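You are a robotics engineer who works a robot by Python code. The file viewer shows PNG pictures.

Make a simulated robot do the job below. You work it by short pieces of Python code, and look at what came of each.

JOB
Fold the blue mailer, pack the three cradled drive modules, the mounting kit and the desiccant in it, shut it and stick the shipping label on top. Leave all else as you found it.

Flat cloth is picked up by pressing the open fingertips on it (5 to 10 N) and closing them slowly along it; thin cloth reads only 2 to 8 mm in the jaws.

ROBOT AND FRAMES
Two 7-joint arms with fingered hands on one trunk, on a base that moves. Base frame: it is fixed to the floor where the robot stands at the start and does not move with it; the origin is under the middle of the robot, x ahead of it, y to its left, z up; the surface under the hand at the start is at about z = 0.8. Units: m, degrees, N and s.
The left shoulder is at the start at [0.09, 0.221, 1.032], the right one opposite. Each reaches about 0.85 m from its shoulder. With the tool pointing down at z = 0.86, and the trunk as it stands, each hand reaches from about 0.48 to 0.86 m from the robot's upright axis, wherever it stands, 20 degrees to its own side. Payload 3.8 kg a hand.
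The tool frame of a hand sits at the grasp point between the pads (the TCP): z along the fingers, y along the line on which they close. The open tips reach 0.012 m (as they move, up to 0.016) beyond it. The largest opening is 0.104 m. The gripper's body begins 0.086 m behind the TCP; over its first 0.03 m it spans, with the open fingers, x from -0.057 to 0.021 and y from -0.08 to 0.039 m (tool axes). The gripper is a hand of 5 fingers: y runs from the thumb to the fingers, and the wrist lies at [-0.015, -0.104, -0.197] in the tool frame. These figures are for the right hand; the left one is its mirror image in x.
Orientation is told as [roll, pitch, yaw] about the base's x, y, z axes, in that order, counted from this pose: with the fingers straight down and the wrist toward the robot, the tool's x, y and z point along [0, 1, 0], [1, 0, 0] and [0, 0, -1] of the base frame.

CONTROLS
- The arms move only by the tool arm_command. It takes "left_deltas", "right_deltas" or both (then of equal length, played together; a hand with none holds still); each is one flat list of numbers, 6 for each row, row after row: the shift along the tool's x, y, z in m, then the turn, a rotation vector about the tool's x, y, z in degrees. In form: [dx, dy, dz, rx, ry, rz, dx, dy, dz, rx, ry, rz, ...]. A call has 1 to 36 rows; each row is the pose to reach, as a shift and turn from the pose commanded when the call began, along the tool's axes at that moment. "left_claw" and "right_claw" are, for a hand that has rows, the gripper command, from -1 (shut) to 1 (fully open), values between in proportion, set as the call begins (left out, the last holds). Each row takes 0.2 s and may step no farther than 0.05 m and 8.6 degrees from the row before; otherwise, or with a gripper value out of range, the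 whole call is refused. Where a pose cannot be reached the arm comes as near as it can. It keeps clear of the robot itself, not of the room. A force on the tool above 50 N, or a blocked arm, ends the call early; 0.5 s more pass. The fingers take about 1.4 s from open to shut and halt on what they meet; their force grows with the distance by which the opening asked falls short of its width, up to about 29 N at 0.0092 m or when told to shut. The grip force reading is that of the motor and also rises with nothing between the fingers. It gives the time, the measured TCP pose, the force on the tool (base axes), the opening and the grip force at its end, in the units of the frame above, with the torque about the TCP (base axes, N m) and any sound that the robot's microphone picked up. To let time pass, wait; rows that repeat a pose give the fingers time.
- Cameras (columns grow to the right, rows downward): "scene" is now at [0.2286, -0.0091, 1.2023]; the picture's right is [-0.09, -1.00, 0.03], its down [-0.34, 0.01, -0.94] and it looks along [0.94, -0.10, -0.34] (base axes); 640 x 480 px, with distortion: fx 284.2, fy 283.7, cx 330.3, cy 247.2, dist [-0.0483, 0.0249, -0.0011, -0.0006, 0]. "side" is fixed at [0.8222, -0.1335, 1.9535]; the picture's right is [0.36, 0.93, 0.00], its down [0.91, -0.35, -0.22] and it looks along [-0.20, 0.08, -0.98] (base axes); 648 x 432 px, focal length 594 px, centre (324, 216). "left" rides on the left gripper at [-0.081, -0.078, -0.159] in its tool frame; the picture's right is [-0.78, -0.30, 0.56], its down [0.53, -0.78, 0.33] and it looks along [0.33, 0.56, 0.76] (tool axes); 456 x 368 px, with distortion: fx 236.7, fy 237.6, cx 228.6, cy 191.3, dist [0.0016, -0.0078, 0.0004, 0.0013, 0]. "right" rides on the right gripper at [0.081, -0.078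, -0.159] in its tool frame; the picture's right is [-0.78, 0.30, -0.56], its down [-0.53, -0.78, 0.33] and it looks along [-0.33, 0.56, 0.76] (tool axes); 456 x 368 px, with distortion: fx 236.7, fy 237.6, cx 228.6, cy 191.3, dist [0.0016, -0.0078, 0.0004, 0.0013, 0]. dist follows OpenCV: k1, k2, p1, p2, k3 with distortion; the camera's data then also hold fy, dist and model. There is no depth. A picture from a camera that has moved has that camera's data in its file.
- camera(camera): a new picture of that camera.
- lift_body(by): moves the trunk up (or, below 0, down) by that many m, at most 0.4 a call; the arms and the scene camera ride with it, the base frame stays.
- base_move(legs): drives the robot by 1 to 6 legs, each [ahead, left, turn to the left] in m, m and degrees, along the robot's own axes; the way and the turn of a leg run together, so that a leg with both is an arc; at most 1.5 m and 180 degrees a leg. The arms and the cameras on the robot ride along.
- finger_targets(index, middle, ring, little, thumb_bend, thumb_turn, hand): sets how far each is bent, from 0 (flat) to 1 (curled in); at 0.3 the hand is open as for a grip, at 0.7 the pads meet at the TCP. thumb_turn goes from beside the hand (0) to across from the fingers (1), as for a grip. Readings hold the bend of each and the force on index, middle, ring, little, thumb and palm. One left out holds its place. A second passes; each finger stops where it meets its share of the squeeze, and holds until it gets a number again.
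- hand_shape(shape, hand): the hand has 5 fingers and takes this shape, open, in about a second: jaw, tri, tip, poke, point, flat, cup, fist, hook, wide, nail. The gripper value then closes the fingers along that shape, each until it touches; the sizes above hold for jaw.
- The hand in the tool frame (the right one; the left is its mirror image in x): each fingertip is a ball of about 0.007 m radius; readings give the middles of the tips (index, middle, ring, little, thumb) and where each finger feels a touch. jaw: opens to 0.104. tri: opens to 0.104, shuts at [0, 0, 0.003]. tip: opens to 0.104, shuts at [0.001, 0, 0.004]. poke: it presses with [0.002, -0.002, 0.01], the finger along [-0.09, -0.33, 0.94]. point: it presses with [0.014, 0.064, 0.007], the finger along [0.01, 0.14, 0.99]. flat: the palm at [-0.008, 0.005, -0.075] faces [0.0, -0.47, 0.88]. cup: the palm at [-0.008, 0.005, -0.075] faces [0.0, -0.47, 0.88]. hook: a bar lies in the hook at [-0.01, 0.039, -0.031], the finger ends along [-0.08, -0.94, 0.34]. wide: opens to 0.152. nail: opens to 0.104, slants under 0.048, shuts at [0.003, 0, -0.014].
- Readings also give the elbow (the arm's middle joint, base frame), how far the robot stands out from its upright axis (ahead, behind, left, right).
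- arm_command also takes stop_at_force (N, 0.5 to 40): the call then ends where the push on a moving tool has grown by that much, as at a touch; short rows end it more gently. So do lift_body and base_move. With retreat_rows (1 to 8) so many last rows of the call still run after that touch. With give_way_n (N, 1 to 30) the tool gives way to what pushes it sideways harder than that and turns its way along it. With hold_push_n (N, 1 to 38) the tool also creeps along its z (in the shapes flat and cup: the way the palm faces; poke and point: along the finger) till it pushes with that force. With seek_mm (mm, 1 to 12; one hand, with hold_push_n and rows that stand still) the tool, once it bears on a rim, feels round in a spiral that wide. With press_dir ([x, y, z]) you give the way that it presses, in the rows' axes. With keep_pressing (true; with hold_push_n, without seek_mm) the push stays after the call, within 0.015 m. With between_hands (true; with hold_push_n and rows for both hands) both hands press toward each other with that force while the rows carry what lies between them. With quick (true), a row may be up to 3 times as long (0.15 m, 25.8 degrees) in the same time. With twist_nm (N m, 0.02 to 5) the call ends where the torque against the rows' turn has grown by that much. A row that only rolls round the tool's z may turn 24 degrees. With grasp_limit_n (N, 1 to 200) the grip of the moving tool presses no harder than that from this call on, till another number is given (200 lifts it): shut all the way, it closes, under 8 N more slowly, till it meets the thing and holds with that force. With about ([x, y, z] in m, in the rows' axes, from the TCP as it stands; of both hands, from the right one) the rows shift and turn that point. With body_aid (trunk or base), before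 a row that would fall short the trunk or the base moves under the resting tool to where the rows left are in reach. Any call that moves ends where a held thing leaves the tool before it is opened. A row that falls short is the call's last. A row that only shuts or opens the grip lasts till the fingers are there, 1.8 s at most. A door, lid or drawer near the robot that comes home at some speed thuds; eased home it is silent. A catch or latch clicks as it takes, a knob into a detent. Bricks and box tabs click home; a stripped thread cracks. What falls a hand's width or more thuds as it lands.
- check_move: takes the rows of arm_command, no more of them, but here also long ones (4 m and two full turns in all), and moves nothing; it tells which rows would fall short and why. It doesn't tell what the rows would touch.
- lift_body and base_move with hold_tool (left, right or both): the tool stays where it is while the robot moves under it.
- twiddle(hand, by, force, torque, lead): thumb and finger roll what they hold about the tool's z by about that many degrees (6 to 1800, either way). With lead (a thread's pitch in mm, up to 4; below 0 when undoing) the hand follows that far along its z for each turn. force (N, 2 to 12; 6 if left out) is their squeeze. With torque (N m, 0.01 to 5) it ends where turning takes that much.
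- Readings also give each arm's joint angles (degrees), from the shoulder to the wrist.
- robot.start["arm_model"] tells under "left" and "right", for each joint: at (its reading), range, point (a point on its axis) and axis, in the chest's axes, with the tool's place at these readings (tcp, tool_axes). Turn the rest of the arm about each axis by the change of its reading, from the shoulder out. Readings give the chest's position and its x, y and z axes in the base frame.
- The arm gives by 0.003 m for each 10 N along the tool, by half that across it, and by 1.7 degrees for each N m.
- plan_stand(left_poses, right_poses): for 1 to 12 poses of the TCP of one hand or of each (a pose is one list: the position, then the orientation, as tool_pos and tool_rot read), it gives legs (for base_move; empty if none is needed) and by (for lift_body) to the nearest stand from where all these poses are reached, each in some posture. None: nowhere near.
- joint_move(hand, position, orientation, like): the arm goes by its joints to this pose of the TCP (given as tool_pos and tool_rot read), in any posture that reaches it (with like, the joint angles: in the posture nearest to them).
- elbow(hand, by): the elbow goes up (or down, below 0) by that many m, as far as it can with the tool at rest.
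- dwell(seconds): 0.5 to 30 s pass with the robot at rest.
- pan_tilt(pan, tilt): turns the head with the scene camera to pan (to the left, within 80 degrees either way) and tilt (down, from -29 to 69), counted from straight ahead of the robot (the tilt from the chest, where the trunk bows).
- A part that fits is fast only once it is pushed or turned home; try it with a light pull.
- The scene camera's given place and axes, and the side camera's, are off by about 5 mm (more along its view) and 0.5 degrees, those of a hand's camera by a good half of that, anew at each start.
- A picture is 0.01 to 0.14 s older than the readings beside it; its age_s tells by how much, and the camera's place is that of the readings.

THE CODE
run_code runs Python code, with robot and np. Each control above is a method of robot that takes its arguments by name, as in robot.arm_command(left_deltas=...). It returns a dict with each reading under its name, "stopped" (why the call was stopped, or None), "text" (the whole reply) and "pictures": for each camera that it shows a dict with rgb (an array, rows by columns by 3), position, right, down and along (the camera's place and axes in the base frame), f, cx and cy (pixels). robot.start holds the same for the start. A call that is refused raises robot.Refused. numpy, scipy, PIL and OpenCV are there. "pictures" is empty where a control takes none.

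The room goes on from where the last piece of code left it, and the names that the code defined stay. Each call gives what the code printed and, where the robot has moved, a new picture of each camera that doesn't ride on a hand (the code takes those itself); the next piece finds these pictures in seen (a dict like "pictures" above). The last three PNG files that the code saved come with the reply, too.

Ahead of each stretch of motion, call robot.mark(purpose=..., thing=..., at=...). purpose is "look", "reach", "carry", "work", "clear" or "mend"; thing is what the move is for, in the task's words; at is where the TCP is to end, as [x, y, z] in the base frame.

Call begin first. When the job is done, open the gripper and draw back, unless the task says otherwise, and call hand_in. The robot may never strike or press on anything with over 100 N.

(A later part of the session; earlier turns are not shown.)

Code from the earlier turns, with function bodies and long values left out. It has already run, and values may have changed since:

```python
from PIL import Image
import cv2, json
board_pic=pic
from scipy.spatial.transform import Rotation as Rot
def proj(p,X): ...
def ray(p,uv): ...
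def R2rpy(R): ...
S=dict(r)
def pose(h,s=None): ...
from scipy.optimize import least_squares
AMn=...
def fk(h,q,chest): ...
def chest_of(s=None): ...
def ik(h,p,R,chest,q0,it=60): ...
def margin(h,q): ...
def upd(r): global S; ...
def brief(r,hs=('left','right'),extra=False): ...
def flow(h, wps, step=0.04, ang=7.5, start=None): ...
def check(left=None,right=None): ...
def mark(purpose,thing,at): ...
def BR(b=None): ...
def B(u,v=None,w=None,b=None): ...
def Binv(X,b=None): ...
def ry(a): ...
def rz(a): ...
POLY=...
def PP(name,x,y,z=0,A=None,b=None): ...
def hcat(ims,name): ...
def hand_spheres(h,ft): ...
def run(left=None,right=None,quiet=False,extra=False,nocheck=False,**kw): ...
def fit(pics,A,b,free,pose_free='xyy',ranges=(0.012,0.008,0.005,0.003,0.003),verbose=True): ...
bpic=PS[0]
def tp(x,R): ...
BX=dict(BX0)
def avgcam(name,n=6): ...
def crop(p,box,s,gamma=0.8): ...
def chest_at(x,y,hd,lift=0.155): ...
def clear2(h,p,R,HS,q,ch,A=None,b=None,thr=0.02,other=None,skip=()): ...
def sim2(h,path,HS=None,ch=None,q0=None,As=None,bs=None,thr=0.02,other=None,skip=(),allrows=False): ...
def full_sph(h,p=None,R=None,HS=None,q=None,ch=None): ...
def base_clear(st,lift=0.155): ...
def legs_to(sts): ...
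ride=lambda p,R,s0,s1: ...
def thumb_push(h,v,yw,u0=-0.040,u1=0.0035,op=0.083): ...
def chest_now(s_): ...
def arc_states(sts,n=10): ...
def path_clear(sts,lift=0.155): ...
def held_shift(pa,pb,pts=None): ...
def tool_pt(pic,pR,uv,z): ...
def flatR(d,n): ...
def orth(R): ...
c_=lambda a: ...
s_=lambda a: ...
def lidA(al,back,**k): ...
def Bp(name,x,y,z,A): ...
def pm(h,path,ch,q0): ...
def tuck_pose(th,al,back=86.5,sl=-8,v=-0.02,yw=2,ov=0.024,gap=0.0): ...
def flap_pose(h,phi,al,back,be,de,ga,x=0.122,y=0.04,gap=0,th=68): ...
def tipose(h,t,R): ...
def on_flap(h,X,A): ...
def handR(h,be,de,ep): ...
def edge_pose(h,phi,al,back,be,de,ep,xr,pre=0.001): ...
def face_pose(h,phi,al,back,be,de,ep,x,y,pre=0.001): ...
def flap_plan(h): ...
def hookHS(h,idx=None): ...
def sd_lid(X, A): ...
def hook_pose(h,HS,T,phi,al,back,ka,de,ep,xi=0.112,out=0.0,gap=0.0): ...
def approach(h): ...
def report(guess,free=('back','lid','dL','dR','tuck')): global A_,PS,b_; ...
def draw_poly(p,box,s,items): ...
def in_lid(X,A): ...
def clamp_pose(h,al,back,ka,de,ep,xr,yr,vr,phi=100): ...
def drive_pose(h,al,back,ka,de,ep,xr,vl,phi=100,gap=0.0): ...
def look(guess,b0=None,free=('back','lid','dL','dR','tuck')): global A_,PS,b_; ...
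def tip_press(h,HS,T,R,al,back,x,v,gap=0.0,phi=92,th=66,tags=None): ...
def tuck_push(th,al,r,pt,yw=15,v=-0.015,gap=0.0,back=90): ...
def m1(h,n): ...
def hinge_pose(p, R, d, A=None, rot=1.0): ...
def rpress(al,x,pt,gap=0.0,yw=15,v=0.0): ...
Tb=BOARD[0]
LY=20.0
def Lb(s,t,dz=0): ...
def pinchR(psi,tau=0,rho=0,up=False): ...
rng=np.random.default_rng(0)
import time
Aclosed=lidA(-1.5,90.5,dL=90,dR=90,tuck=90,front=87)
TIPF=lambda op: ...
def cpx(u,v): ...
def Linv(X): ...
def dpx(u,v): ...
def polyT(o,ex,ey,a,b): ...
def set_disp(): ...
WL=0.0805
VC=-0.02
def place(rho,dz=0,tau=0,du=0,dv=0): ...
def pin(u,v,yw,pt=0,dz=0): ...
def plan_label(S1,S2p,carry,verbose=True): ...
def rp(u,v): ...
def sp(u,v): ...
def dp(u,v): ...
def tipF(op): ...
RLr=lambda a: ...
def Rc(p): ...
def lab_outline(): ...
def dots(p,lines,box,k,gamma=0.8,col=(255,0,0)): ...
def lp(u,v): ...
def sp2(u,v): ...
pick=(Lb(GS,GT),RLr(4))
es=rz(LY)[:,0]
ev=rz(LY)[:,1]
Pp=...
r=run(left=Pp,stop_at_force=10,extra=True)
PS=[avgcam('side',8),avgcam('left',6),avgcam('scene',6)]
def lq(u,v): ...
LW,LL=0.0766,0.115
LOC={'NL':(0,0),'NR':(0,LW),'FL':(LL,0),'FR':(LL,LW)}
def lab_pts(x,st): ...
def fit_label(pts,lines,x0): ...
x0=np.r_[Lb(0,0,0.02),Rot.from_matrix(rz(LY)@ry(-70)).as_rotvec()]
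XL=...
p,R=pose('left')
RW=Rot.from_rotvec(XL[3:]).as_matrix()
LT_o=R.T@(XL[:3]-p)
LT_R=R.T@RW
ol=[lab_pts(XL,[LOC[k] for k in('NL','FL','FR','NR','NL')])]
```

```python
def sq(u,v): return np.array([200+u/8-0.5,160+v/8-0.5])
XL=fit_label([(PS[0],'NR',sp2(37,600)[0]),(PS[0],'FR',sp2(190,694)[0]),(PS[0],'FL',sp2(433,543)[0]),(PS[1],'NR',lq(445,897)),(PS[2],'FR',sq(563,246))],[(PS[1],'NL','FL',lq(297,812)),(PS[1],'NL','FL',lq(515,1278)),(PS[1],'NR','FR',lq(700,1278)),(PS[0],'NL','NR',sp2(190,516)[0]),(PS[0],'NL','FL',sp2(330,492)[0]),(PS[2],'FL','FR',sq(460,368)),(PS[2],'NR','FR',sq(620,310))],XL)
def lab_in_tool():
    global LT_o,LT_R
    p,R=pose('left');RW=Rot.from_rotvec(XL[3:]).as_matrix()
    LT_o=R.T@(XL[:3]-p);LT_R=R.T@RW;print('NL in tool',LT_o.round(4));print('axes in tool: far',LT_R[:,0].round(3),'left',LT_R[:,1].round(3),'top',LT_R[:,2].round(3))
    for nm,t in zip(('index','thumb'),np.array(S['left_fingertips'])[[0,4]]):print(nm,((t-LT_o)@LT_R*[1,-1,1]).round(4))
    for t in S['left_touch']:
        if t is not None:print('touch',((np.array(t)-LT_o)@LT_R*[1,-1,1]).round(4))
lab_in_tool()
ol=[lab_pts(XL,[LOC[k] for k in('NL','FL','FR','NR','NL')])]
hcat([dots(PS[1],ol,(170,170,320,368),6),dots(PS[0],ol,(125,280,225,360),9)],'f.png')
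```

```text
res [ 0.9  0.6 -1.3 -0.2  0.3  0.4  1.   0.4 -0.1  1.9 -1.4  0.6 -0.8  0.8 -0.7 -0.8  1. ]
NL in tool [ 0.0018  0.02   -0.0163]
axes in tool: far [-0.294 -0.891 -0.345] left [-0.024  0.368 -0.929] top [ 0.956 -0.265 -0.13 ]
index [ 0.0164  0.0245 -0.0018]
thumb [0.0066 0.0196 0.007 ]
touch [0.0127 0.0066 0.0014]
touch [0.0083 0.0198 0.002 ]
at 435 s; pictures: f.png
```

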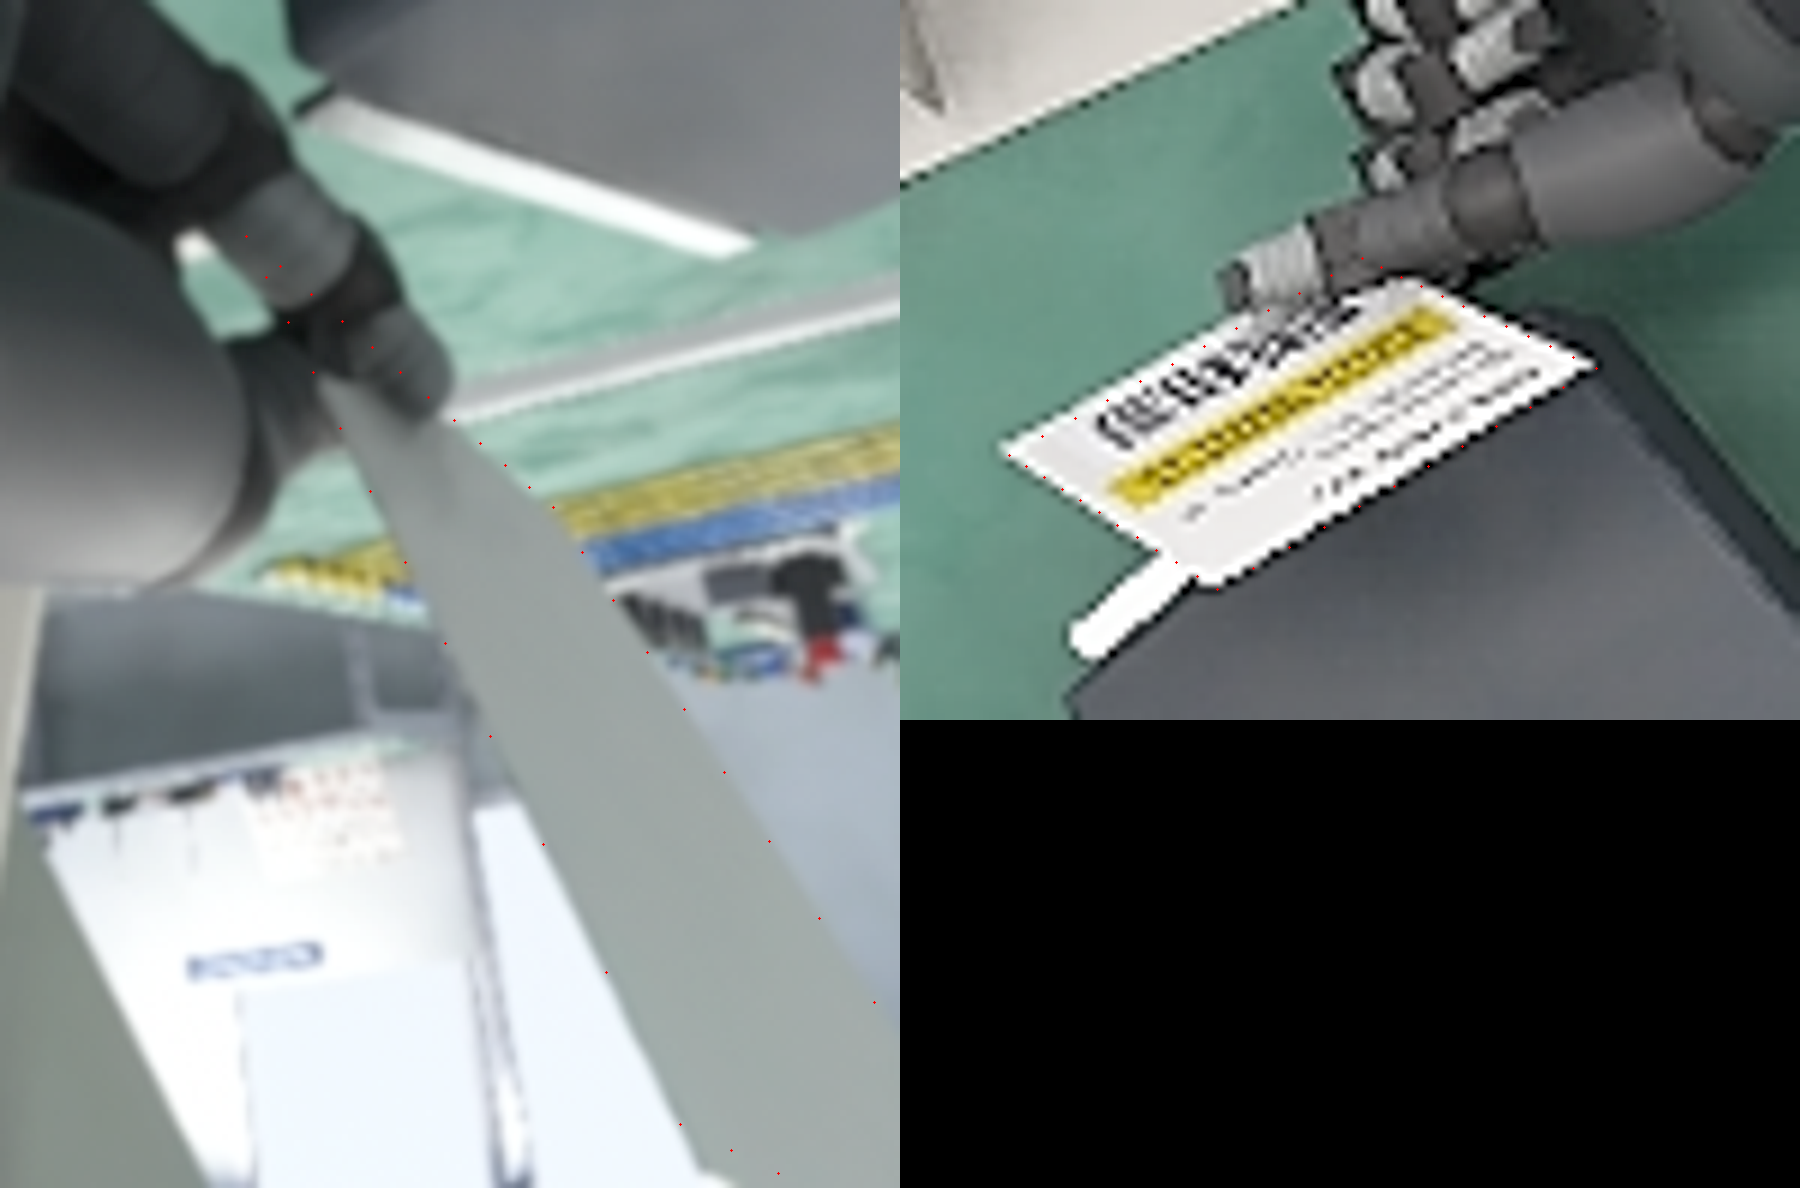

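```python
LT_o=LT_o+np.array([-0.001,0,0])
def HLab(ft=None):
    H=hand_spheres('left',S['left_fingertips'] if ft is None else ft);g=np.array([[s,-t,0] for s in np.linspace(0.004,LL-0.004,6) for t in np.linspace(0.004,LW-0.004,4)])
    return H,(np.vstack([H[0],LT_o+g@LT_R.T]),np.r_[H[1],[0.004]*len(g)],np.r_[H[2],['label']*len(g)])
HH,HL2=HLab()
def place2(flip,tau=18,rho=0,dz=0,yaw=0,du=0,dv=0):
    Ry=BR()@rz(180*flip+yaw);Rl=Ry@ry(rho)@Rot.from_euler('x',tau,degrees=True).as_matrix()
    c=B(du,VC+dv,WL+dz);k=np.array([LL if rho>0 else 0,-LW,0]);X=c+Ry@(k-[LL/2,-LW/2,0]);o=X-Rl@k;R=Rl@LT_R.T
    return o-R@LT_o,R
for fl in(0,1):
  for tau in(14,18,22):
    p,R=place2(fl,tau);o=clear2('left',p,R,HH,np.array(S['left_joint angles']),chest_of(),Aclosed,BX,0.03);print(fl,tau,Binv(p).round(3),np.round(R2rpy(R)),{k:(str(v[0]),round(v[1]*1000)) for k,v in o.items() if k in('lid','table','back','front','sL','sR')})
res={0:[],1:[]};t0=time.time()
for it in range(6000):
    fl=it%2;st=(rng.uniform(-0.2,0.07),rng.uniform(-0.1,0.6),rng.uniform(-50,50));bc=base_clear(st,0.07)
    if bc[0]<0.04 or bc[1]<0.035: continue
    ch=chest_now(st);p,R=place2(fl,18)
    q,e=ik('left',p,R,ch,np.array([rng.uniform(20,100),rng.uniform(10,80),rng.uniform(-110,-10),70,rng.uniform(0,140),-50,rng.uniform(-150,0)]),it=30)
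    if e>1e-3 or q[5]>0: continue
    m=margin('left',q).min()
    if m<10: continue
    o=clear2('left',p,R,HH,q,ch,Aclosed,BX,0.02,None,tuple(POLY));c=min([v[1] for v in o.values()]+[0.05])
    res[fl].append((min(m,35)+min(c,0.03)*1000-30*np.hypot(st[0]-0.02,st[1]-0.1)-0.15*abs(st[2]+44),m,c,np.round(st,2),q.round(),fk('left',q,ch)[2][3].round(2)))
    if time.time()-t0>40:break
for fl in(0,1):
    res[fl].sort(key=lambda r:-r[0]);print('flip',fl,len(res[fl]))
    for r in res[fl][:10]:print('  m%.0f c%.3f'%r[1:3],*r[3:])
def boardview(p,res=0.0005):
    a,b=np.meshgrid(np.arange(0.30,0,-res),np.arange(0,0.425,res),indexing='ij');X=Tb[:3,3]+a.reshape(-1,1)*Tb[:3,0]+b.reshape(-1,1)*Tb[:3,1];uv=proj(p,X).astype(np.float32)
    return Image.fromarray(cv2.remap(np.asarray(p['rgb']).astype(np.uint8),uv[:,0].reshape(a.shape),uv[:,1].reshape(a.shape),cv2.INTER_CUBIC))
hcat([boardview(board_pic),boardview(bpic)],'f.png')
```

```text
0 14 [-0.045 -0.006  0.096] [ 69.  10. 165.] {'front': ('index1', 29), 'back': ('cam', 6), 'sL': ('cam', 4), 'lid': ('cam', 7)}
0 18 [-0.045 -0.008  0.1  ] [ 66.   8. 164.] {'back': ('cam', 12), 'sL': ('cam', 11), 'lid': ('index3', 12)}
0 22 [-0.045 -0.009  0.103] [ 62.   6. 164.] {'back': ('cam', 21), 'sL': ('cam', 20), 'lid': ('index3', 15)}
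1 14 [ 0.045 -0.034  0.096] [ 69.  10. -15.] {'front': ('cam', 24), 'back': ('index1', 24), 'sR': ('palm', 19), 'lid': ('index2', 5)}
1 18 [ 0.045 -0.032  0.1  ] [ 66.   8. -16.] {'front': ('cam', 28), 'back': ('index1', 27), 'sR': ('cam', 26), 'lid': ('index3', 9)}
1 22 [ 0.045 -0.031  0.103] [ 62.   6. -16.] {'lid': ('index3', 13)}
flip 0 8
  m11 c0.050 [ -0.07   0.31 -38.95] [  78.  100.  -87.   88.  152. -104.  160.] [0.28 0.68 1.11]
  m17 c0.050 [ -0.03   0.56 -49.26] [   7.   51.   16.  106.  120.  -98. -155.] [0.36 0.8  0.92]
  m10 c0.050 [  0.04   0.39 -13.32] [  42.   49.  -30.  104.  126. -104. -162.] [0.32 0.77 0.94]
  m13 c0.050 [ 0.01  0.52 -9.25] [  58.   23.  -43.   85.  115. -102. -158.] [0.34 0.78 0.93]
  m14 c0.050 [ 0.02  0.55 -6.31] [  62.   14.  -47.   78.  112. -100. -158.] [0.35 0.79 0.94]
  m10 c0.050 [ -0.09   0.6  -45.89] [  36.   56.  -14.   87.  124.  -96. -162.] [0.35 0.8  0.96]
  m11 c0.050 [ -0.09   0.59 -33.54] [  55.   38.  -28.   75.  115. -103. -161.] [0.33 0.78 0.95]
  m12 c0.050 [ -0.01   0.58 -20.09] [  64.   32.  -51.   83.  122.  -91. -160.] [0.37 0.82 0.96]
flip 1 644
  m35 c0.050 [ -0.16  -0.01 -36.05] [ 74. 112. -87. 108.  19. -62.  24.] [0.13 0.4  1.14]
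  m35 c0.050 [ -0.17   0.06 -32.89] [ 11. 112. -32. 109.  27. -67.  39.] [0.18 0.42 1.2 ]
  m35 c0.050 [ -0.16   0.04 -30.99] [ -8.  57.  26. 109.  -0. -78. -11.] [0.12 0.43 0.96]
  m40 c0.050 [ -0.2    0.08 -36.28] [ 49.  99. -59. 104.  22. -73.  25.] [0.16 0.46 1.13]
  m34 c0.050 [ -0.19   0.09 -44.92] [ 53. 113. -72. 110.  25. -69.  35.] [0.17 0.44 1.18]
  m36 c0.050 [ -0.16   0.04 -26.64] [  4.  99. -15. 108.  22. -72.  27.] [0.16 0.45 1.14]
  m44 c0.050 [ -0.17  -0.08 -39.98] [  7.  27.  65. 100.  -3. -60. -62.] [0.12 0.18 0.86]
  m40 c0.050 [ -0.18   0.05 -29.94] [ 14.  37.  23. 104. -15. -75. -32.] [0.11 0.35 0.88]
  m39 c0.050 [ -0.17   0.02 -30.17] [ 14. 107. -32. 105.  25. -64.  33.] [0.15 0.41 1.18]
  m34 c0.050 [ -0.19   0.11 -32.63] [ 59.  89. -63. 105.  18. -81.  20.] [0.17 0.49 1.09]
at 435 s; pictures: f.png
```

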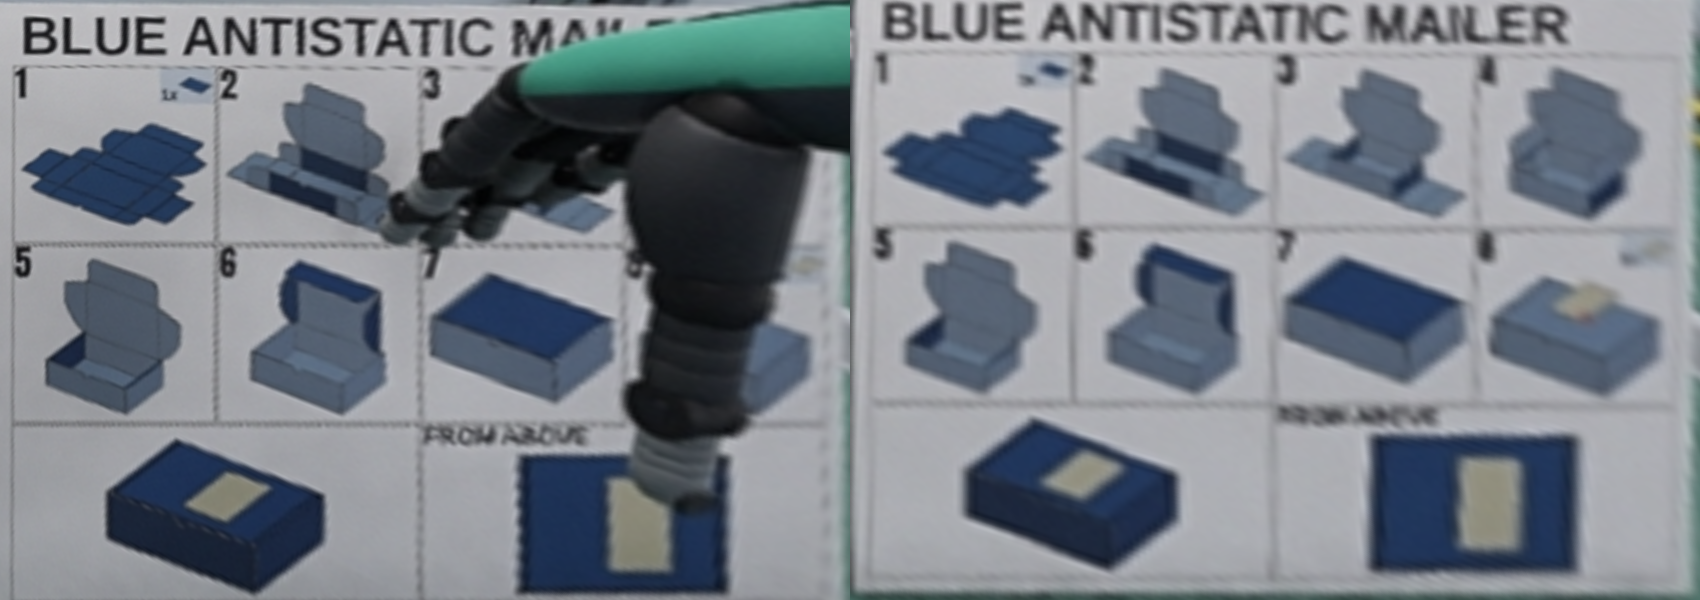

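```python
res=[];t0=time.time()
for it in range(9000):
    st=(rng.uniform(-0.15,0.07),rng.uniform(0.1,0.55),rng.uniform(-45,15));bc=base_clear(st,0.07)
    if bc[0]<0.05 or bc[1]<0.035: continue
    ch=chest_now(st);p,R=place2(0,20)
    q,e=ik('left',p,R,ch,np.array([rng.uniform(30,100),rng.uniform(30,80),rng.uniform(-120,-30),90,-50,85,20.]),it=30)
    if e>1e-3 or q[5]<0 or q[1]>85: continue
    m=margin('left',q).min()
    if m<12: continue
    yw=rng.choice([30,50,70]);m2=99
    for u in(0.045,-0.045):
        p2,R2=pin(u,-0.02,yw);q2,e2=ik('right',p2,R2,ch,S['right_joint angles'],it=30);m2=min(m2,margin('right',q2).min() if e2<1e-3 else -9)
    res.append((min(m,28)+min(m2,25)-25*np.hypot(st[0]-0.02,st[1]-0.1)-0.08*abs(st[2]+44),m,m2,np.round(st,3),yw,q.round(),q2.round(),fk('left',q,ch)[2][3].round(2)))
    if time.time()-t0>45:break
res.sort(key=lambda r:-r[0]);print(it,len(res))
for r in res[:14]:print('m%.0f %.0f'%r[1:3],*r[3:])
```

```text
4416 750
m30 27 [  0.02    0.401 -20.934] 30 [ 100.   73. -103.  105.  -29.   85.   -2.] [ 82.  15. -77. 111.  57. -72.  32.] [0.36 0.8  1.09]
m27 25 [  0.043   0.366 -19.358] 50 [ 82.  78. -84. 109. -33.  88.  -0.] [ 81.  13. -75. 109.  67. -69.  12.] [0.35 0.79 1.08]
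m26 25 [  0.044   0.358 -18.497] 50 [ 88.  78. -90. 109. -32.  89.  -1.] [ 81.  13. -75. 109.  66. -69.  13.] [0.34 0.78 1.08]
m27 26 [  0.043   0.397 -12.675] 50 [ 81.  62. -81. 103. -36.  88.   5.] [ 78.  26. -71. 118.  67. -70.  13.] [0.36 0.8  1.05]
m28 25 [  0.006   0.43  -11.247] 30 [ 94.  50. -95.  91. -30.  87.   1.] [ 79.  31. -71. 119.  57. -73.  32.] [0.35 0.8  1.07]
m27 24 [  0.029   0.395 -18.853] 70 [ 78.  71. -78. 105. -35.  88.   3.] [ 80.  14. -71. 100.  84. -71. -20.] [0.35 0.8  1.06]
m36 25 [ -0.013   0.489 -28.44 ] 30 [  98.   69. -101.  100.  -27.   79.    1.] [ 81.  16. -73. 102.  65. -68.  13.] [0.39 0.82 1.09]
m26 26 [  0.027   0.385 -20.537] 30 [ 70.  75. -70. 106. -35.  89.   3.] [ 83.  13. -78. 112.  55. -73.  35.] [0.35 0.79 1.06]
m30 25 [ -0.025   0.498 -24.521] 50 [ 79.  59. -75.  92. -36.  85.   8.] [ 80.  19. -68.  94.  80. -70. -16.] [0.37 0.82 1.04]
m31 35 [ -0.002   0.475 -15.818] 50 [ 89.  51. -88.  91. -32.  84.   5.] [ 77.  31. -66. 109.  76. -69.  -5.] [0.37 0.81 1.06]
m26 25 [  0.014   0.402 -22.233] 30 [ 68.  73. -67. 104. -36.  89.   4.] [ 83.  13. -77. 109.  57. -71.  30.] [0.35 0.8  1.05]
m30 31 [ -0.02    0.505 -25.125] 30 [ 76.  59. -72.  94. -38.  85.  10.] [ 80.  22. -71. 104.  66. -69.  12.] [0.38 0.82 1.04]
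m24 25 [  0.061   0.346 -18.432] 50 [ 61.  81. -62. 112. -35.  91.   1.] [ 81.  12. -77. 111.  64. -70.  17.] [0.34 0.78 1.07]
m30 38 [ 0.002  0.472 -9.724] 70 [ 94.  41. -94.  86. -30.  85.   3.] [ 75.  35. -62. 106.  89. -73. -26.] [0.36 0.81 1.07]
at 435 s; pictures: none, as the robot has not moved
```

```python
S3=(0.015,0.43,-16);Snow=tuple(S['robot x, y, heading']);p,R=pose('left')
car=(np.array([0.66,-0.19,0.985]),rz(-4)@R)
Po=flow('left',[(p+np.array([-0.004,0.035,0.035]),rz(-2)@R),car],step=0.03)
q,w=sim2('left',Po,HL2,As=Aclosed,thr=0.025);print(q.round(),len(Po))
sts=arc_states([S3],12);path_clear([S3],0.07)
sim2('left',[ride(*car,Snow,s) for s in sts],HL2,ch=[chest_now(s) for s in sts],q0=q,As=Aclosed,thr=0.04)
sim2('right',[ride(*pose('right'),Snow,s) for s in sts],ch=[chest_now(s) for s in sts],As=Aclosed,thr=0.03)
ch3=chest_now(S3);rs=ride(*pose('right'),Snow,S3);oth=full_sph('right',*rs,None,None,ch3)
qp,e=ik('left',*place2(0,20),ch3,np.array([88,62,-90,100,-32,86,2.]));print('place',qp.round())
pp=place2(0,20,dz=0.07);qq,e=ik('left',*pp,ch3,qp);print('pre',qq.round(),pp[0].round(3))
for t in np.linspace(0,1,13):
    qi=q+(qq-q)*t;a,b=fk('left',qi,ch3)[:2];o=clear2('left',a,b,HL2,qi,ch3,Aclosed,BX,0.05,oth);print('  ',a.round(3),'top',(b@LT_R[:,2]).round(1),{k:(str(v[0]),round(v[1]*1000)) for k,v in o.items() if k in('lid','table','sL','wall') or 'OTH' in k})
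```

```text
l 0 [ 0.672 -0.351  0.919] e0 j7:17 el [0.49 0.14 1.02] wrist-board:47 index1-disp:20 index1-dfront:20 index1-dleft:20 index1-bar:22
l 1 [ 0.67  -0.327  0.937] e0 j7:15 el [0.5  0.16 1.03] wrist-board:46
l 2 [ 0.668 -0.302  0.952] e0 j7:13 el [0.5  0.19 1.03] wrist-board:45
l 3 [ 0.666 -0.275  0.964] e0 j7:12 el [0.5  0.22 1.04] wrist-board:50
l 6 [ 0.66  -0.19   0.985] e0 j7:15 el [0.49 0.3  1.05] 
[ 76.  65. -61.  91. 110. -47. 157.] 7
leg clearance 0.058, knee to table edge 0.047
l 11 [0.717 0.471 0.985] e0 j7:15 el [0.34 0.83 1.05] 
r 11 [0.424 0.263 1.027] e0 j4:22 el [ 0.17 -0.05  1.07] 
place [ 89.  60. -89.  98. -32.  85.   3.]
pre [ 95.  61. -86. 100. -28.  89.  11.] [0.441 0.42  0.972]
   [0.717 0.471 0.985] top [-0.8 -0.4  0.5] {}
   [0.744 0.47  1.012] top [-0.9 -0.4  0. ] {}
   [0.756 0.464 1.046] top [-0.9 -0.3 -0.4] {}
   [0.752 0.451 1.081] top [-0.6 -0.1 -0.8] {}
   [0.734 0.433 1.11 ] top [-0.3  0.  -1. ] {}
   [0.704 0.412 1.13 ] top [ 0.2  0.2 -1. ] {}
   [0.666 0.391 1.138] top [ 0.6  0.3 -0.8] {}
   [0.622 0.373 1.133] top [ 0.9  0.3 -0.4] {}
   [0.577 0.362 1.116] top [1.  0.3 0. ] {}
   [0.534 0.359 1.088] top [0.9 0.1 0.4] {}
   [0.495 0.367 1.052] top [ 0.7 -0.1  0.7] {'OTHER_index2': ('label', 32)}
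   [0.463 0.388 1.012] top [ 0.4 -0.2  0.9] {}
   [0.441 0.42  0.972] top [ 0.1 -0.3  0.9] {}
at 435 s; pictures: none, as the robot has not moved
```

```python
pH0=PS[1];S3=(0.002,0.42,-17)
mark('carry','shipping label',car[0])
r=run(left=Po,extra=True);print(S['left_touch'])
pH1=avgcam('left',4)
ok=S['left_finger forces'][0]>5 and S['left_finger forces'][4]>5 and np.abs(np.array(S['left_fingertips'])[[0,4]]-np.array([[-0.0041,-0.0031,0.001],[0.007,0.0051,-0.0013]])).max()<0.004
print('held',ok)
if ok:
    path_clear([S3],0.07)
    mark('carry','shipping label',ride(*car,Snow,S3)[0])
    r=upd(robot.base_move(legs=legs_to([S3])));brief(r,('left',),True);print(S['robot x, y, heading'])
PS=[avgcam('side',6),avgcam('left',6),avgcam('scene',6),avgcam('right',6)]
def lab_world(): p,R=pose('left');return np.r_[p+R@LT_o,Rot.from_matrix(R@LT_R).as_rotvec()]
def outline(x): return [lab_pts(x,[LOC[k] for k in('NL','FL','FR','NR','NL')])]
def around(p,X,r,k,**kw):
    uv=proj(p,X)[0];u,v=int(uv[0]),int(uv[1]);return (u-r,v-r,u+r,v+r),k
xl=lab_world();cL=lab_pts(xl,(LL/2,LW/2))[0]
hcat([dots(PS[1],outline(xl),(170,170,320,368),4),dots(PS[0],outline(xl),*around(PS[0],cL,50,8))],'f.png')
hcat([dots(PS[2],outline(xl),*around(PS[2],cL,50,8)),dots(PS[3],outline(xl),(0,0,456,368),2)],'g.png')
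```

```text
t 436.6 stopped: None
  > left joints allow a turn about the tool's z of: [120.0, -70.0]
  left [0.661, -0.1901, 0.9848] [100.7, 77.1, -164.2] F [0.2, 0.2, 0.4] T [0.01, 0.04, 0.01] op 0.0003 g 11.7 ff [11.5, 0.0, 0.0, 0.1, 13.9, 0.0] q [75.2, 64.2, -60.4, 90.9, 109.9, -47.2, 157.7]
    bend [0.73, 1.0, 1.0, 1.0, 0.71, 1.0] tips [[-0.0041, -0.0031, 0.001], [0.0089, -0.0018, -0.0585], [0.0253, -0.0052, -0.0662], [0.0368, -0.005, -0.0708], [0.007, 0.0051, -0.0013]]
[[-0.0001, 0.0054, -0.015], None, None, None, [0.0018, 0.005, -0.0006]]
held True
leg clearance 0.074, knee to table edge 0.052
t 439.5 stopped: None
  left [0.702, 0.4542, 0.9858] [101.1, 77.0, -136.4] F [0.0, 0.3, 0.6] T [-0.02, -0.05, 0.02] op 0.0003 g 12.4 ff [11.5, 0.0, 0.0, 0.0, 14.0, 0.0] q [75.2, 64.2, -60.4, 91.0, 109.9, -47.2, 157.6]
    bend [0.73, 1.0, 1.0, 1.0, 0.71, 1.0] tips [[-0.0041, -0.0031, 0.001], [0.0089, -0.0018, -0.0585], [0.0253, -0.0052, -0.0662], [0.0368, -0.005, -0.0708], [0.007, 0.0051, -0.0013]]
[-0.0025, 0.4158, -16.4]
at 440 s; pictures: scene, side, f.png, g.png
```

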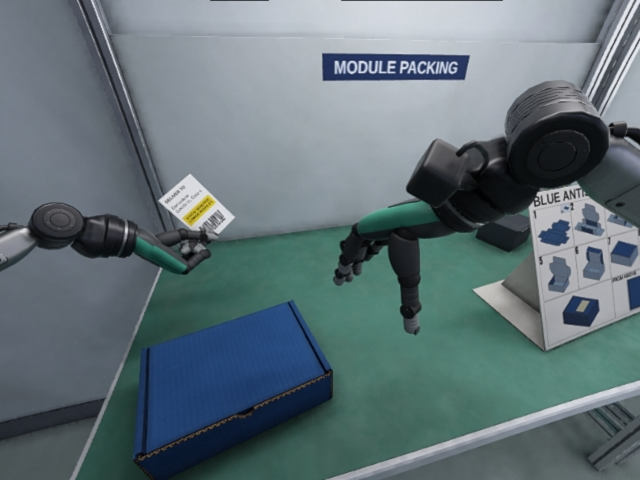

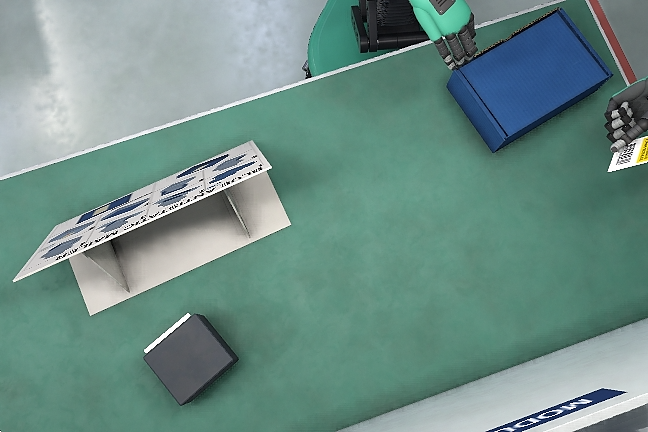

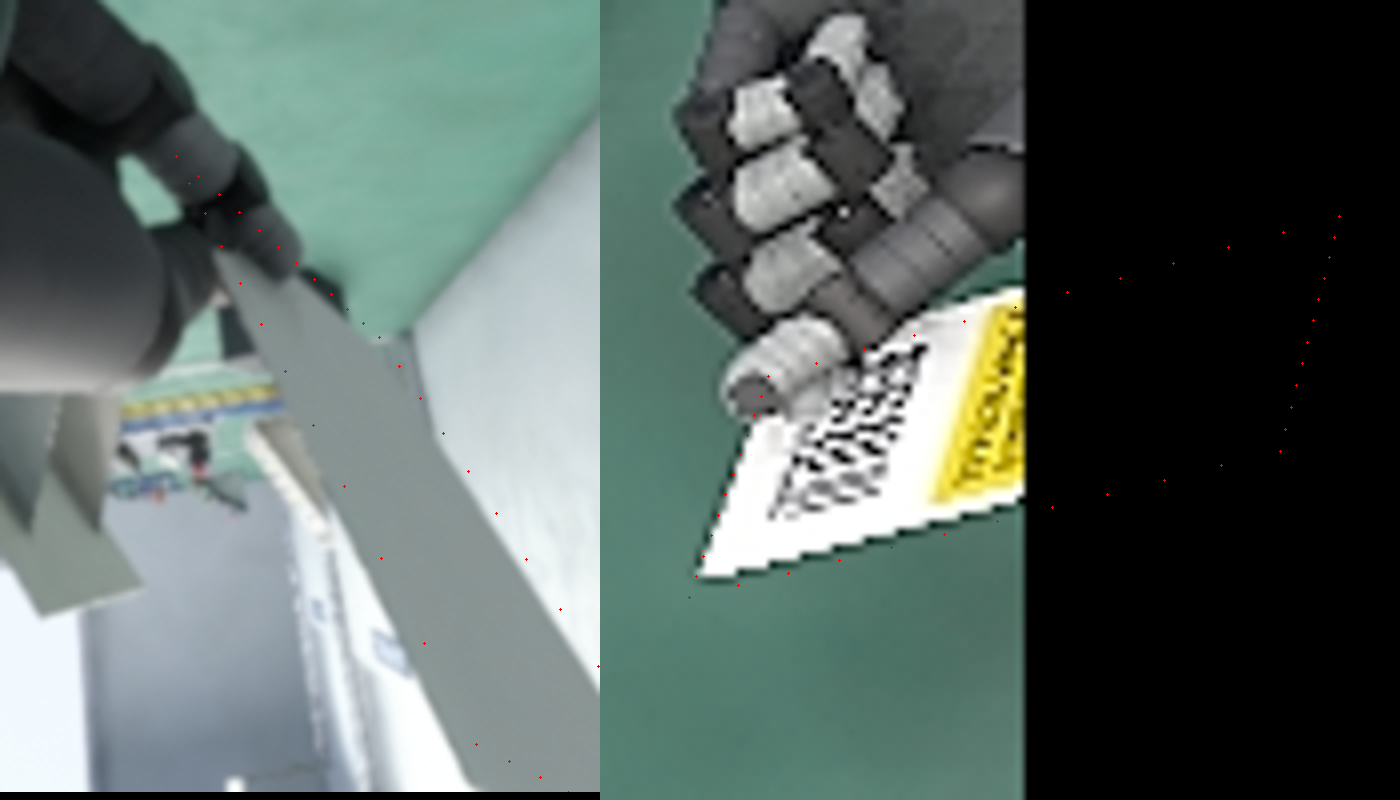

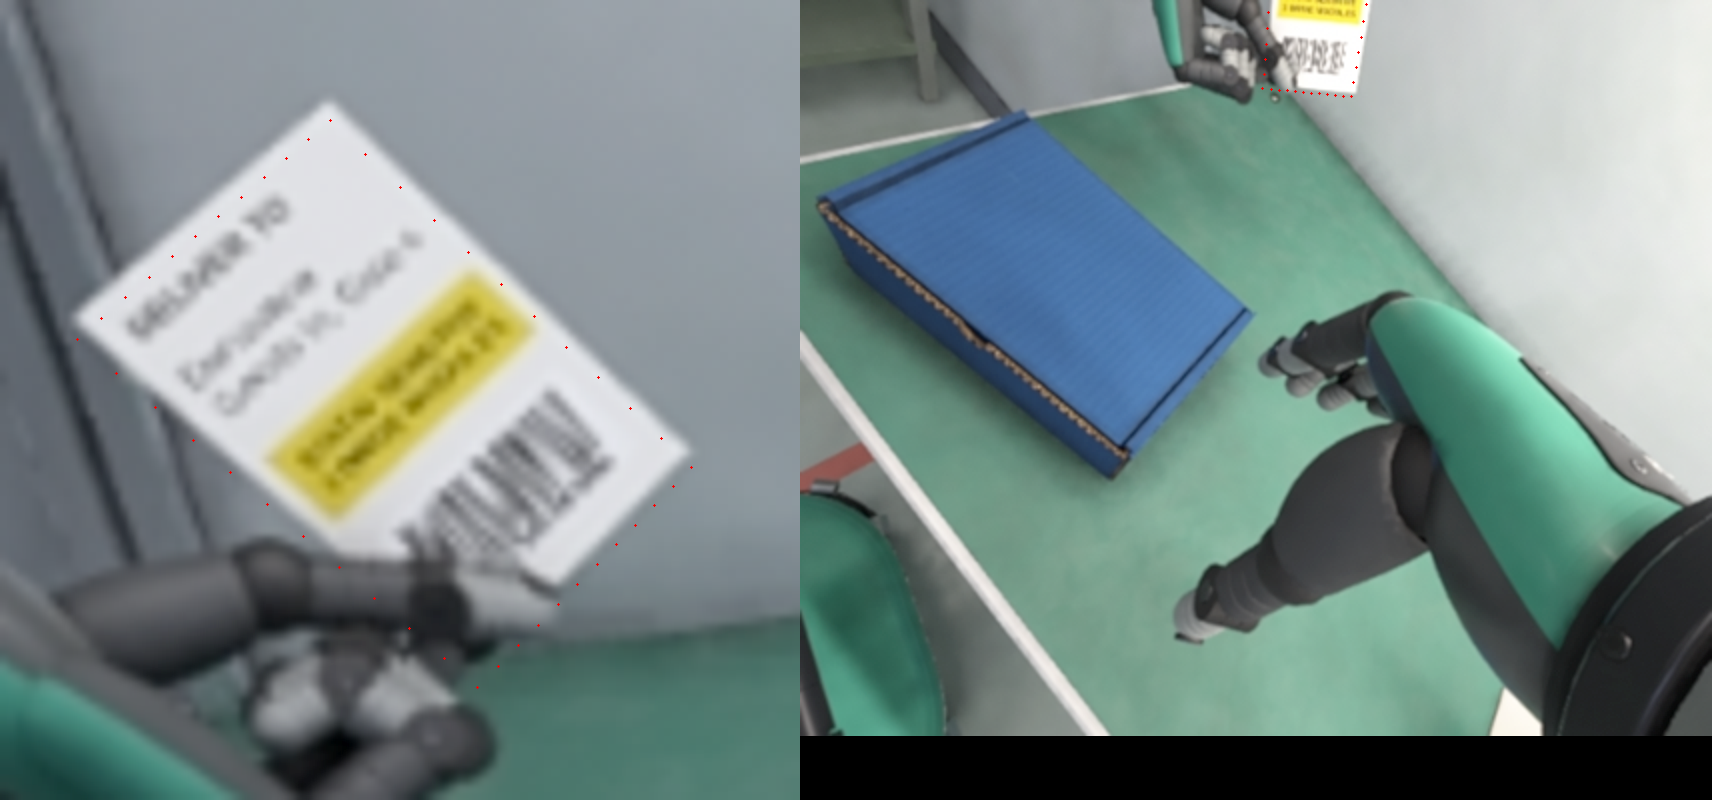

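```python
b2,k2=around(PS[2],cL,50,8);b0,k0=around(PS[0],cL,50,8)
cv=lambda b,k,u,v:np.array([b[0]+u/k-0.5,b[1]+v/k-0.5])
bl=(170,170)
XL=fit_label([(PS[2],'FL',cv(b2,8,72,318)),(PS[2],'FR',cv(b2,8,330,98)),(PS[2],'NR',cv(b2,8,692,452)),(PS[0],'NR',cv(b0,8,97,577)),(PS[3],'NR',cv((0,0),2,557,95))],
 [(PS[1],'NL','FL',cv(bl,4,215,252)),(PS[1],'NL','FL',cv(bl,4,470,790)),(PS[1],'NR','FR',cv(bl,4,600,693)),(PS[1],'NR','FR',cv(bl,4,445,450)),(PS[0],'NR','FR',cv(b0,8,424,497)),(PS[0],'NL','FL',cv(b0,8,424,286)),(PS[0],'NL','NR',cv(b0,8,153,425)),(PS[2],'NL','NR',cv(b2,8,560,583)),(PS[2],'NL','FL',cv(b2,8,335,550)),(PS[3],'NL','FL',cv((0,0),2,473,5)),(PS[3],'NR','FR',cv((0,0),2,572,2))],xl)
lab_in_tool();HH,HL2=HLab()
A_,b_=fit([PS[0],PS[2],PS[3]],Aclosed,BX,['back','lid','front'],'xy',ranges=(0.004,0.003,0.003));print('alpha',180-A_['back']-A_['lid'],Binv(PP('lid',0.082,0,0,A_)).round(4))
ch3=chest_of();oth=full_sph('right');q=np.array(S['left_joint angles'])
qp,e=ik('left',*place2(0,20),ch3,np.array([88,62,-90,100,-32,86,2.]));print('place',qp.round())
pp=place2(0,22,dz=0.06,dv=0.03,du=0.015);qq,e=ik('left',*pp,ch3,qp);print('pre',qq.round(),pp[0].round(3))
for t in np.linspace(0,1,13):
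    qi=q+(qq-q)*t;a,b=fk('left',qi,ch3)[:2];o=clear2('left',a,b,HL2,qi,ch3,Aclosed,BX,0.05,oth);X=a+HL2[0]@b.T;d=(np.linalg.norm(X[:,None]-oth[0][None],axis=2)-HL2[1][:,None]-oth[1][None]).min();print('  ',a.round(3),'to right arm %.3f'%d,{k:(str(v[0]),round(v[1]*1000)) for k,v in o.items() if k in('lid','table','sL','wall')})
```

```text
res [ 0.3  0.   0.   0.2 -0.1 -0.1 -0.2  1.8 -0.9 -1.  -0.6  0.1 -0.6 -0.7 -1.2 -1.3  0.2 -0.2 -0.2  0.4  0.7]
NL in tool [ 0.0024  0.0155 -0.0158]
axes in tool: far [-0.287 -0.894 -0.344] left [-0.024  0.365 -0.931] top [ 0.958 -0.259 -0.127]
index [ 0.0128  0.0222 -0.0035]
thumb [0.003  0.0174 0.0052]
touch [0.0112 0.0217 0.0003]
touch [0.0046 0.0172 0.0003]
c [0.4833 0.4358 0.801 ] yaw 10.27 tilt [0. 0. 0.] {'back': 91.6, 'lid': 90.6, 'front': 85.4} n [417, 411, 476] med 0.64
alpha -2.2161127390817086 [ 0.     -0.      0.0763]
place [ 89.  61. -89.  95. -32.  88.   2.]
pre [ 95.  64. -87.  96. -29.  95.   8.] [0.446 0.454 0.962]
   [0.7   0.454 0.985] to right arm 0.255 {}
   [0.731 0.459 1.013] to right arm 0.285 {}
   [0.747 0.458 1.048] to right arm 0.295 {}
   [0.745 0.451 1.083] to right arm 0.253 {}
   [0.729 0.437 1.112] to right arm 0.208 {}
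   [0.701 0.419 1.132] to right arm 0.171 {}
   [0.664 0.401 1.138] to right arm 0.153 {}
   [0.622 0.386 1.131] to right arm 0.153 {}
   [0.579 0.377 1.11 ] to right arm 0.136 {}
   [0.537 0.378 1.079] to right arm 0.101 {}
   [0.5   0.39  1.041] to right arm 0.079 {}
   [0.469 0.416 1.001] to right arm 0.093 {}
   [0.446 0.454 0.962] to right arm 0.141 {}
at 440 s; pictures: none, as the robot has not moved
```

```python
WL=0.078
mark('carry','shipping label',pp[0])
r=upd(robot.joint_move(hand='left',position=[float(x) for x in pp[0]],orientation=[float(x) for x in R2rpy(pp[1])],like=[float(x) for x in qq]));brief(r,('left',),True);print(S['left_touch'])
PS=[avgcam('side',6),avgcam('left',6),avgcam('scene',6),avgcam('right',6)]
xl=lab_world();cL=lab_pts(xl,(LL/2,LW/2))[0]
hcat([dots(PS[1],outline(xl),(0,0,456,368),2),dots(PS[0],outline(xl),*around(PS[0],cL,50,8))],'f.png')
hcat([dots(PS[2],outline(xl),*around(PS[2],cL,80,5)),dots(PS[3],outline(xl),(0,0,456,368),2)],'g.png')
```

```text
Traceback (most recent call last):
  File "code275", line 3, in <module>
    r=upd(robot.joint_move(hand='left',position=[float(x) for x in pp[0]],orientation=[float(x) for x in R2rpy(pp[1])],like=[float(x) for x in qq]));brief(r,('left',),True);print(S['left_touch'])
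          ~~~~~~~~~~~~~~~~^^^^^^^^^^^^^^^^^^^^^^^^^^^^^^^^^^^^^^^^^^^^^^^^^^^^^^^^^^^^^^^^^^^^^^^^^^^^^^^^^^^^^^^^^^^^^^^^^^^^^^^^^^^^^^^^^^^^^^^^^
Refused: it found no way there; nothing moved
at 440 s; pictures: scene, side
```

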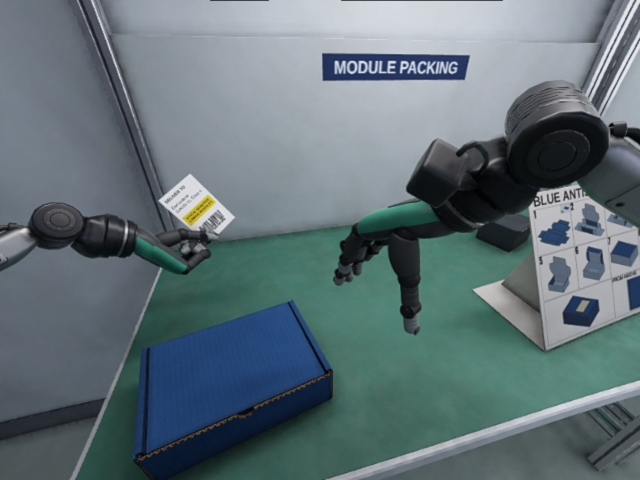

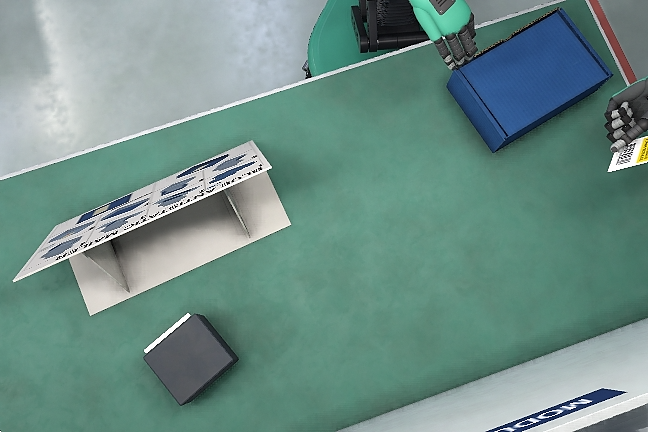

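```python
q=np.array(S['left_joint angles'])
def jpath(q0,q1,n,ch=None): return [fk('left',q0+(q1-q0)*t,ch or chest_of())[:2] for t in np.linspace(0,1,n+1)[1:]]
r=check(left=jpath(q,qq,30));print(r['text'][600:1500])
r=check(left=[pp]);print(r['text'][600:1500])
print(robot.plan_stand(left_poses=[[float(x) for x in [*pp[0],*R2rpy(pp[1])]]])['text'][:300])
qa,e=ik('left',*pp,ch3,np.array([55,45,-45,95,122,-100,-160.]));print(qa.round(),e)
r=check(left=jpath(q,qa,34));print(r['text'][600:1500])
```

```text
30 rows: left hand would fall short: row 17, 18, 19, 20, 21, 22, 23, 24, 25, 26, 27, 28, 29, 30 (row 17: joint 6, 7 at its end (1 is at the shoulder); short by 0.011 m and 172.0 degrees; another posture of the arm reaches the last pose; with body_aid the robot looks for a place from which the rows are in reach)
left fingertips at the last pose, as now bent (base frame): [[0.449, 0.454, 0.958], [0.456, 0.499, 0.997], [0.457, 0.498, 1.015], [0.456, 0.498, 1.028], [0.439, 0.453, 0.968]]

1 rows: left hand would fall short: row 1 (row 1: joint 5, 7 at its end (1 is at the shoulder); short by 0.013 m and 4.0 degrees; another posture of the arm reaches the last pose; with body_aid the robot looks for a place from which the rows are in reach)
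left fingertips at the last pose, as now bent (base frame): [[0.449, 0.454, 0.958], [0.456, 0.499, 0.997], [0.457, 0.499, 1.015], [0.456, 0.498, 1.028], [0.439, 0.453, 0.968]]

legs: []
by: 0.0
[  58.   54.  -37.   96.  134. -107. -156.] 4.4015930632888605e-06
34 rows: left hand would fall short: row 20, 21, 22, 23, 24, 25, 26, 27, 28, 29, 30, 31, 32, 33, 34 (row 20: joint 5, 7 at its end (1 is at the shoulder); short by 0.002 m and 143.0 degrees; another posture of the arm reaches the last pose; with body_aid the robot looks for a place from which the rows are in reach)
left fingertips at the last pose, as now bent (base frame): [[0.449, 0.454, 0.958], [0.456, 0.499, 0.997], [0.457, 0.499, 1.015], [0.456, 0.498, 1.028], [0.439, 0.453, 0.968]]
at 440 s; pictures: scene, side
```

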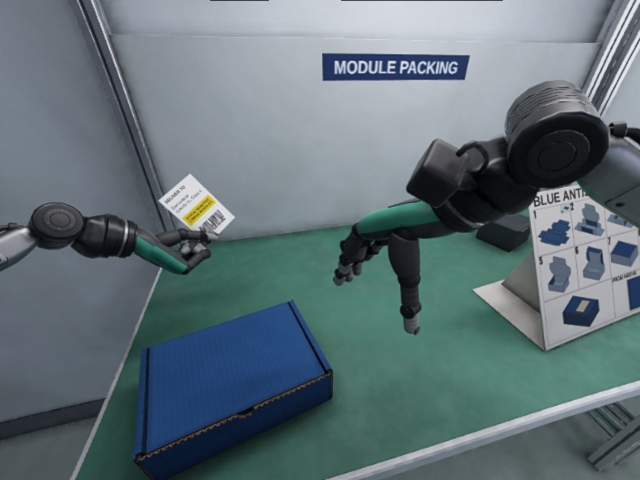

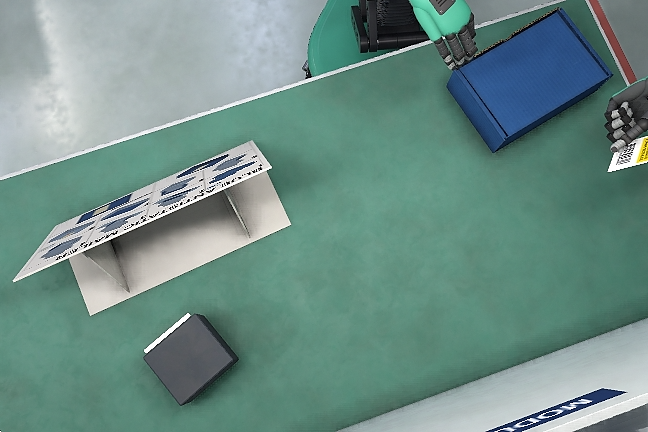

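```python
RG0=AMn['left']['rg'].copy();AMn['left']['rg'][4]=[-250,250];AMn['left']['rg'][6]=[-250,250]
try:
  for tau,rho in[(18,0),(24,0),(30,0),(36,0),(45,0),(18,8),(24,-3)]:
    for q3 in(-60,-90,-120):
        p,R=place2(0,tau,rho);qx,e=ik('left',p,R,ch3,np.array([-q3,62,q3,96,148,-88,182.]));print(tau,rho,qx.round(),fk('left',qx,ch3)[2][3].round(2))
  for st,lf_ in[((0,0.416,-16.4),0.0),((0,0.416,-16.4),0.155),((0,0.416,-16.4),0.25),((0,0.416,-35),0.07),((0.05,0.416,-35),0.07),((0.05,0.5,-35),0.07),((0.05,0.5,-35),0.2),((0.05,0.3,-35),0.2),((0.05,0.416,-16),0.2)]:
    for q3 in(-90,-120):
        c_h=chest_at(*st,lf_);p,R=place2(0,22);qx,e=ik('left',p,R,c_h,np.array([-q3,62,q3,96,148,-88,182.]));print(st,lf_,qx.round(),fk('left',qx,c_h)[2][3].round(2),round(e,3))
finally:
  AMn['left']['rg'][:]=RG0
```

```text
18 0 [ 67.  58. -62.  95. 139. -93. 187.] [0.33 0.8  1.02]
18 0 [ 88.  61. -90.  95. 149. -87. 179.] [0.35 0.8  1.07]
18 0 [ 110.   59. -117.   95.  160.  -83.  170.] [0.36 0.79 1.12]
24 0 [ 70.  57. -63.  95. 137. -95. 194.] [0.34 0.79 1.02]
24 0 [ 91.  59. -91.  95. 147. -89. 186.] [0.35 0.79 1.07]
24 0 [ 112.   57. -118.   95.  159.  -84.  177.] [0.36 0.78 1.13]
30 0 [ 73.  55. -64.  94. 136. -97. 201.] [0.35 0.78 1.03]
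30 0 [ 94.  57. -91.  94. 146. -90. 193.] [0.36 0.78 1.08]
30 0 [ 114.   54. -119.   94.  158.  -85.  183.] [0.37 0.77 1.13]
36 0 [ 76.  52. -66.  93. 135. -99. 208.] [0.36 0.77 1.03]
36 0 [ 96.  55. -92.  93. 145. -92. 199.] [0.37 0.77 1.09]
36 0 [ 116.   51. -119.   93.  157.  -87.  189.] [0.37 0.76 1.14]
45 0 [  80.   48.  -68.   91.  133. -103.  217.] [0.37 0.74 1.04]
45 0 [ 99.  50. -93.  91. 144. -96. 208.] [0.38 0.75 1.1 ]
45 0 [ 118.   46. -119.   91.  157.  -90.  198.] [0.38 0.74 1.16]
18 8 [ 67.  56. -62.  90. 145. -97. 189.] [0.34 0.79 1.01]
18 8 [ 87.  59. -90.  90. 155. -92. 180.] [0.35 0.79 1.06]
18 8 [ 108.   56. -117.   90.  166.  -89.  171.] [0.36 0.78 1.11]
24 -3 [ 70.  58. -63.  97. 135. -93. 194.] [0.34 0.79 1.02]
24 -3 [ 92.  60. -90.  97. 145. -87. 186.] [0.35 0.8  1.08]
24 -3 [ 114.   58. -118.   98.  156.  -82.  177.] [0.36 0.79 1.13]
(0, 0.416, -16.4) 0.0 [100.  67. -85. 105. 151. -89. 193.] [0.36 0.81 1.02] 0.0
(0, 0.416, -16.4) 0.0 [ 124.   65. -114.  105.  160.  -86.  184.] [0.36 0.8  1.07] 0.0
(0, 0.416, -16.4) 0.155 [ 78.  50. -96.  79. 146. -87. 171.] [0.34 0.76 1.14] 0.0
(0, 0.416, -16.4) 0.155 [  95.   47. -121.   79.  161.  -83.  162.] [0.36 0.74 1.18] 0.0
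(0, 0.416, -16.4) 0.25 [  64.   31. -101.   46.  148.  -93.  155.] [0.32 0.69 1.19] 0.0
(0, 0.416, -16.4) 0.25 [  72.   29. -122.   46.  165.  -90.  149.] [0.33 0.67 1.21] 0.0
(0, 0.416, -35) 0.07 [ 87.  93. -91. 111. 150. -84. 179.] [0.36 0.79 1.1 ] 0.0
(0, 0.416, -35) 0.07 [ 120.   94. -124.  110.  148.  -85.  180.] [0.36 0.79 1.09] 0.0
(0.05, 0.416, -35) 0.07 [ 86.  99. -92. 122. 149. -79. 180.] [0.38 0.81 1.11] 0.0
(0.05, 0.416, -35) 0.07 [ 121.  101. -124.  122.  144.  -82.  185.] [0.38 0.81 1.08] 0.0
(0.05, 0.5, -35) 0.07 [ 87.  85. -91. 119. 148. -70. 188.] [0.44 0.85 1.09] 0.0
(0.05, 0.5, -35) 0.07 [ 117.   84. -123.  119.  151.  -68.  185.] [0.44 0.85 1.11] 0.0
(0.05, 0.5, -35) 0.2 [  69.   66. -100.   95.  149.  -66.  169.] [0.44 0.81 1.19] 0.0
(0.05, 0.5, -35) 0.2 [  89.   62. -127.   95.  162.  -62.  161.] [0.46 0.79 1.22] 0.0
(0.05, 0.3, -35) 0.2 [  69.   91. -108.   97.  148.  -82.  151.] [0.37 0.7  1.23] 0.0
(0.05, 0.3, -35) 0.2 [ 106.   92. -144.   97.  146.  -82.  152.] [0.37 0.71 1.23] 0.0
(0.05, 0.416, -16) 0.2 [  71.   50. -100.   82.  145.  -81.  167.] [0.37 0.77 1.17] 0.0
(0.05, 0.416, -16) 0.2 [  87.   45. -124.   82.  160.  -76.  158.] [0.39 0.75 1.21] 0.0
at 440 s; pictures: none, as the robot has not moved
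```

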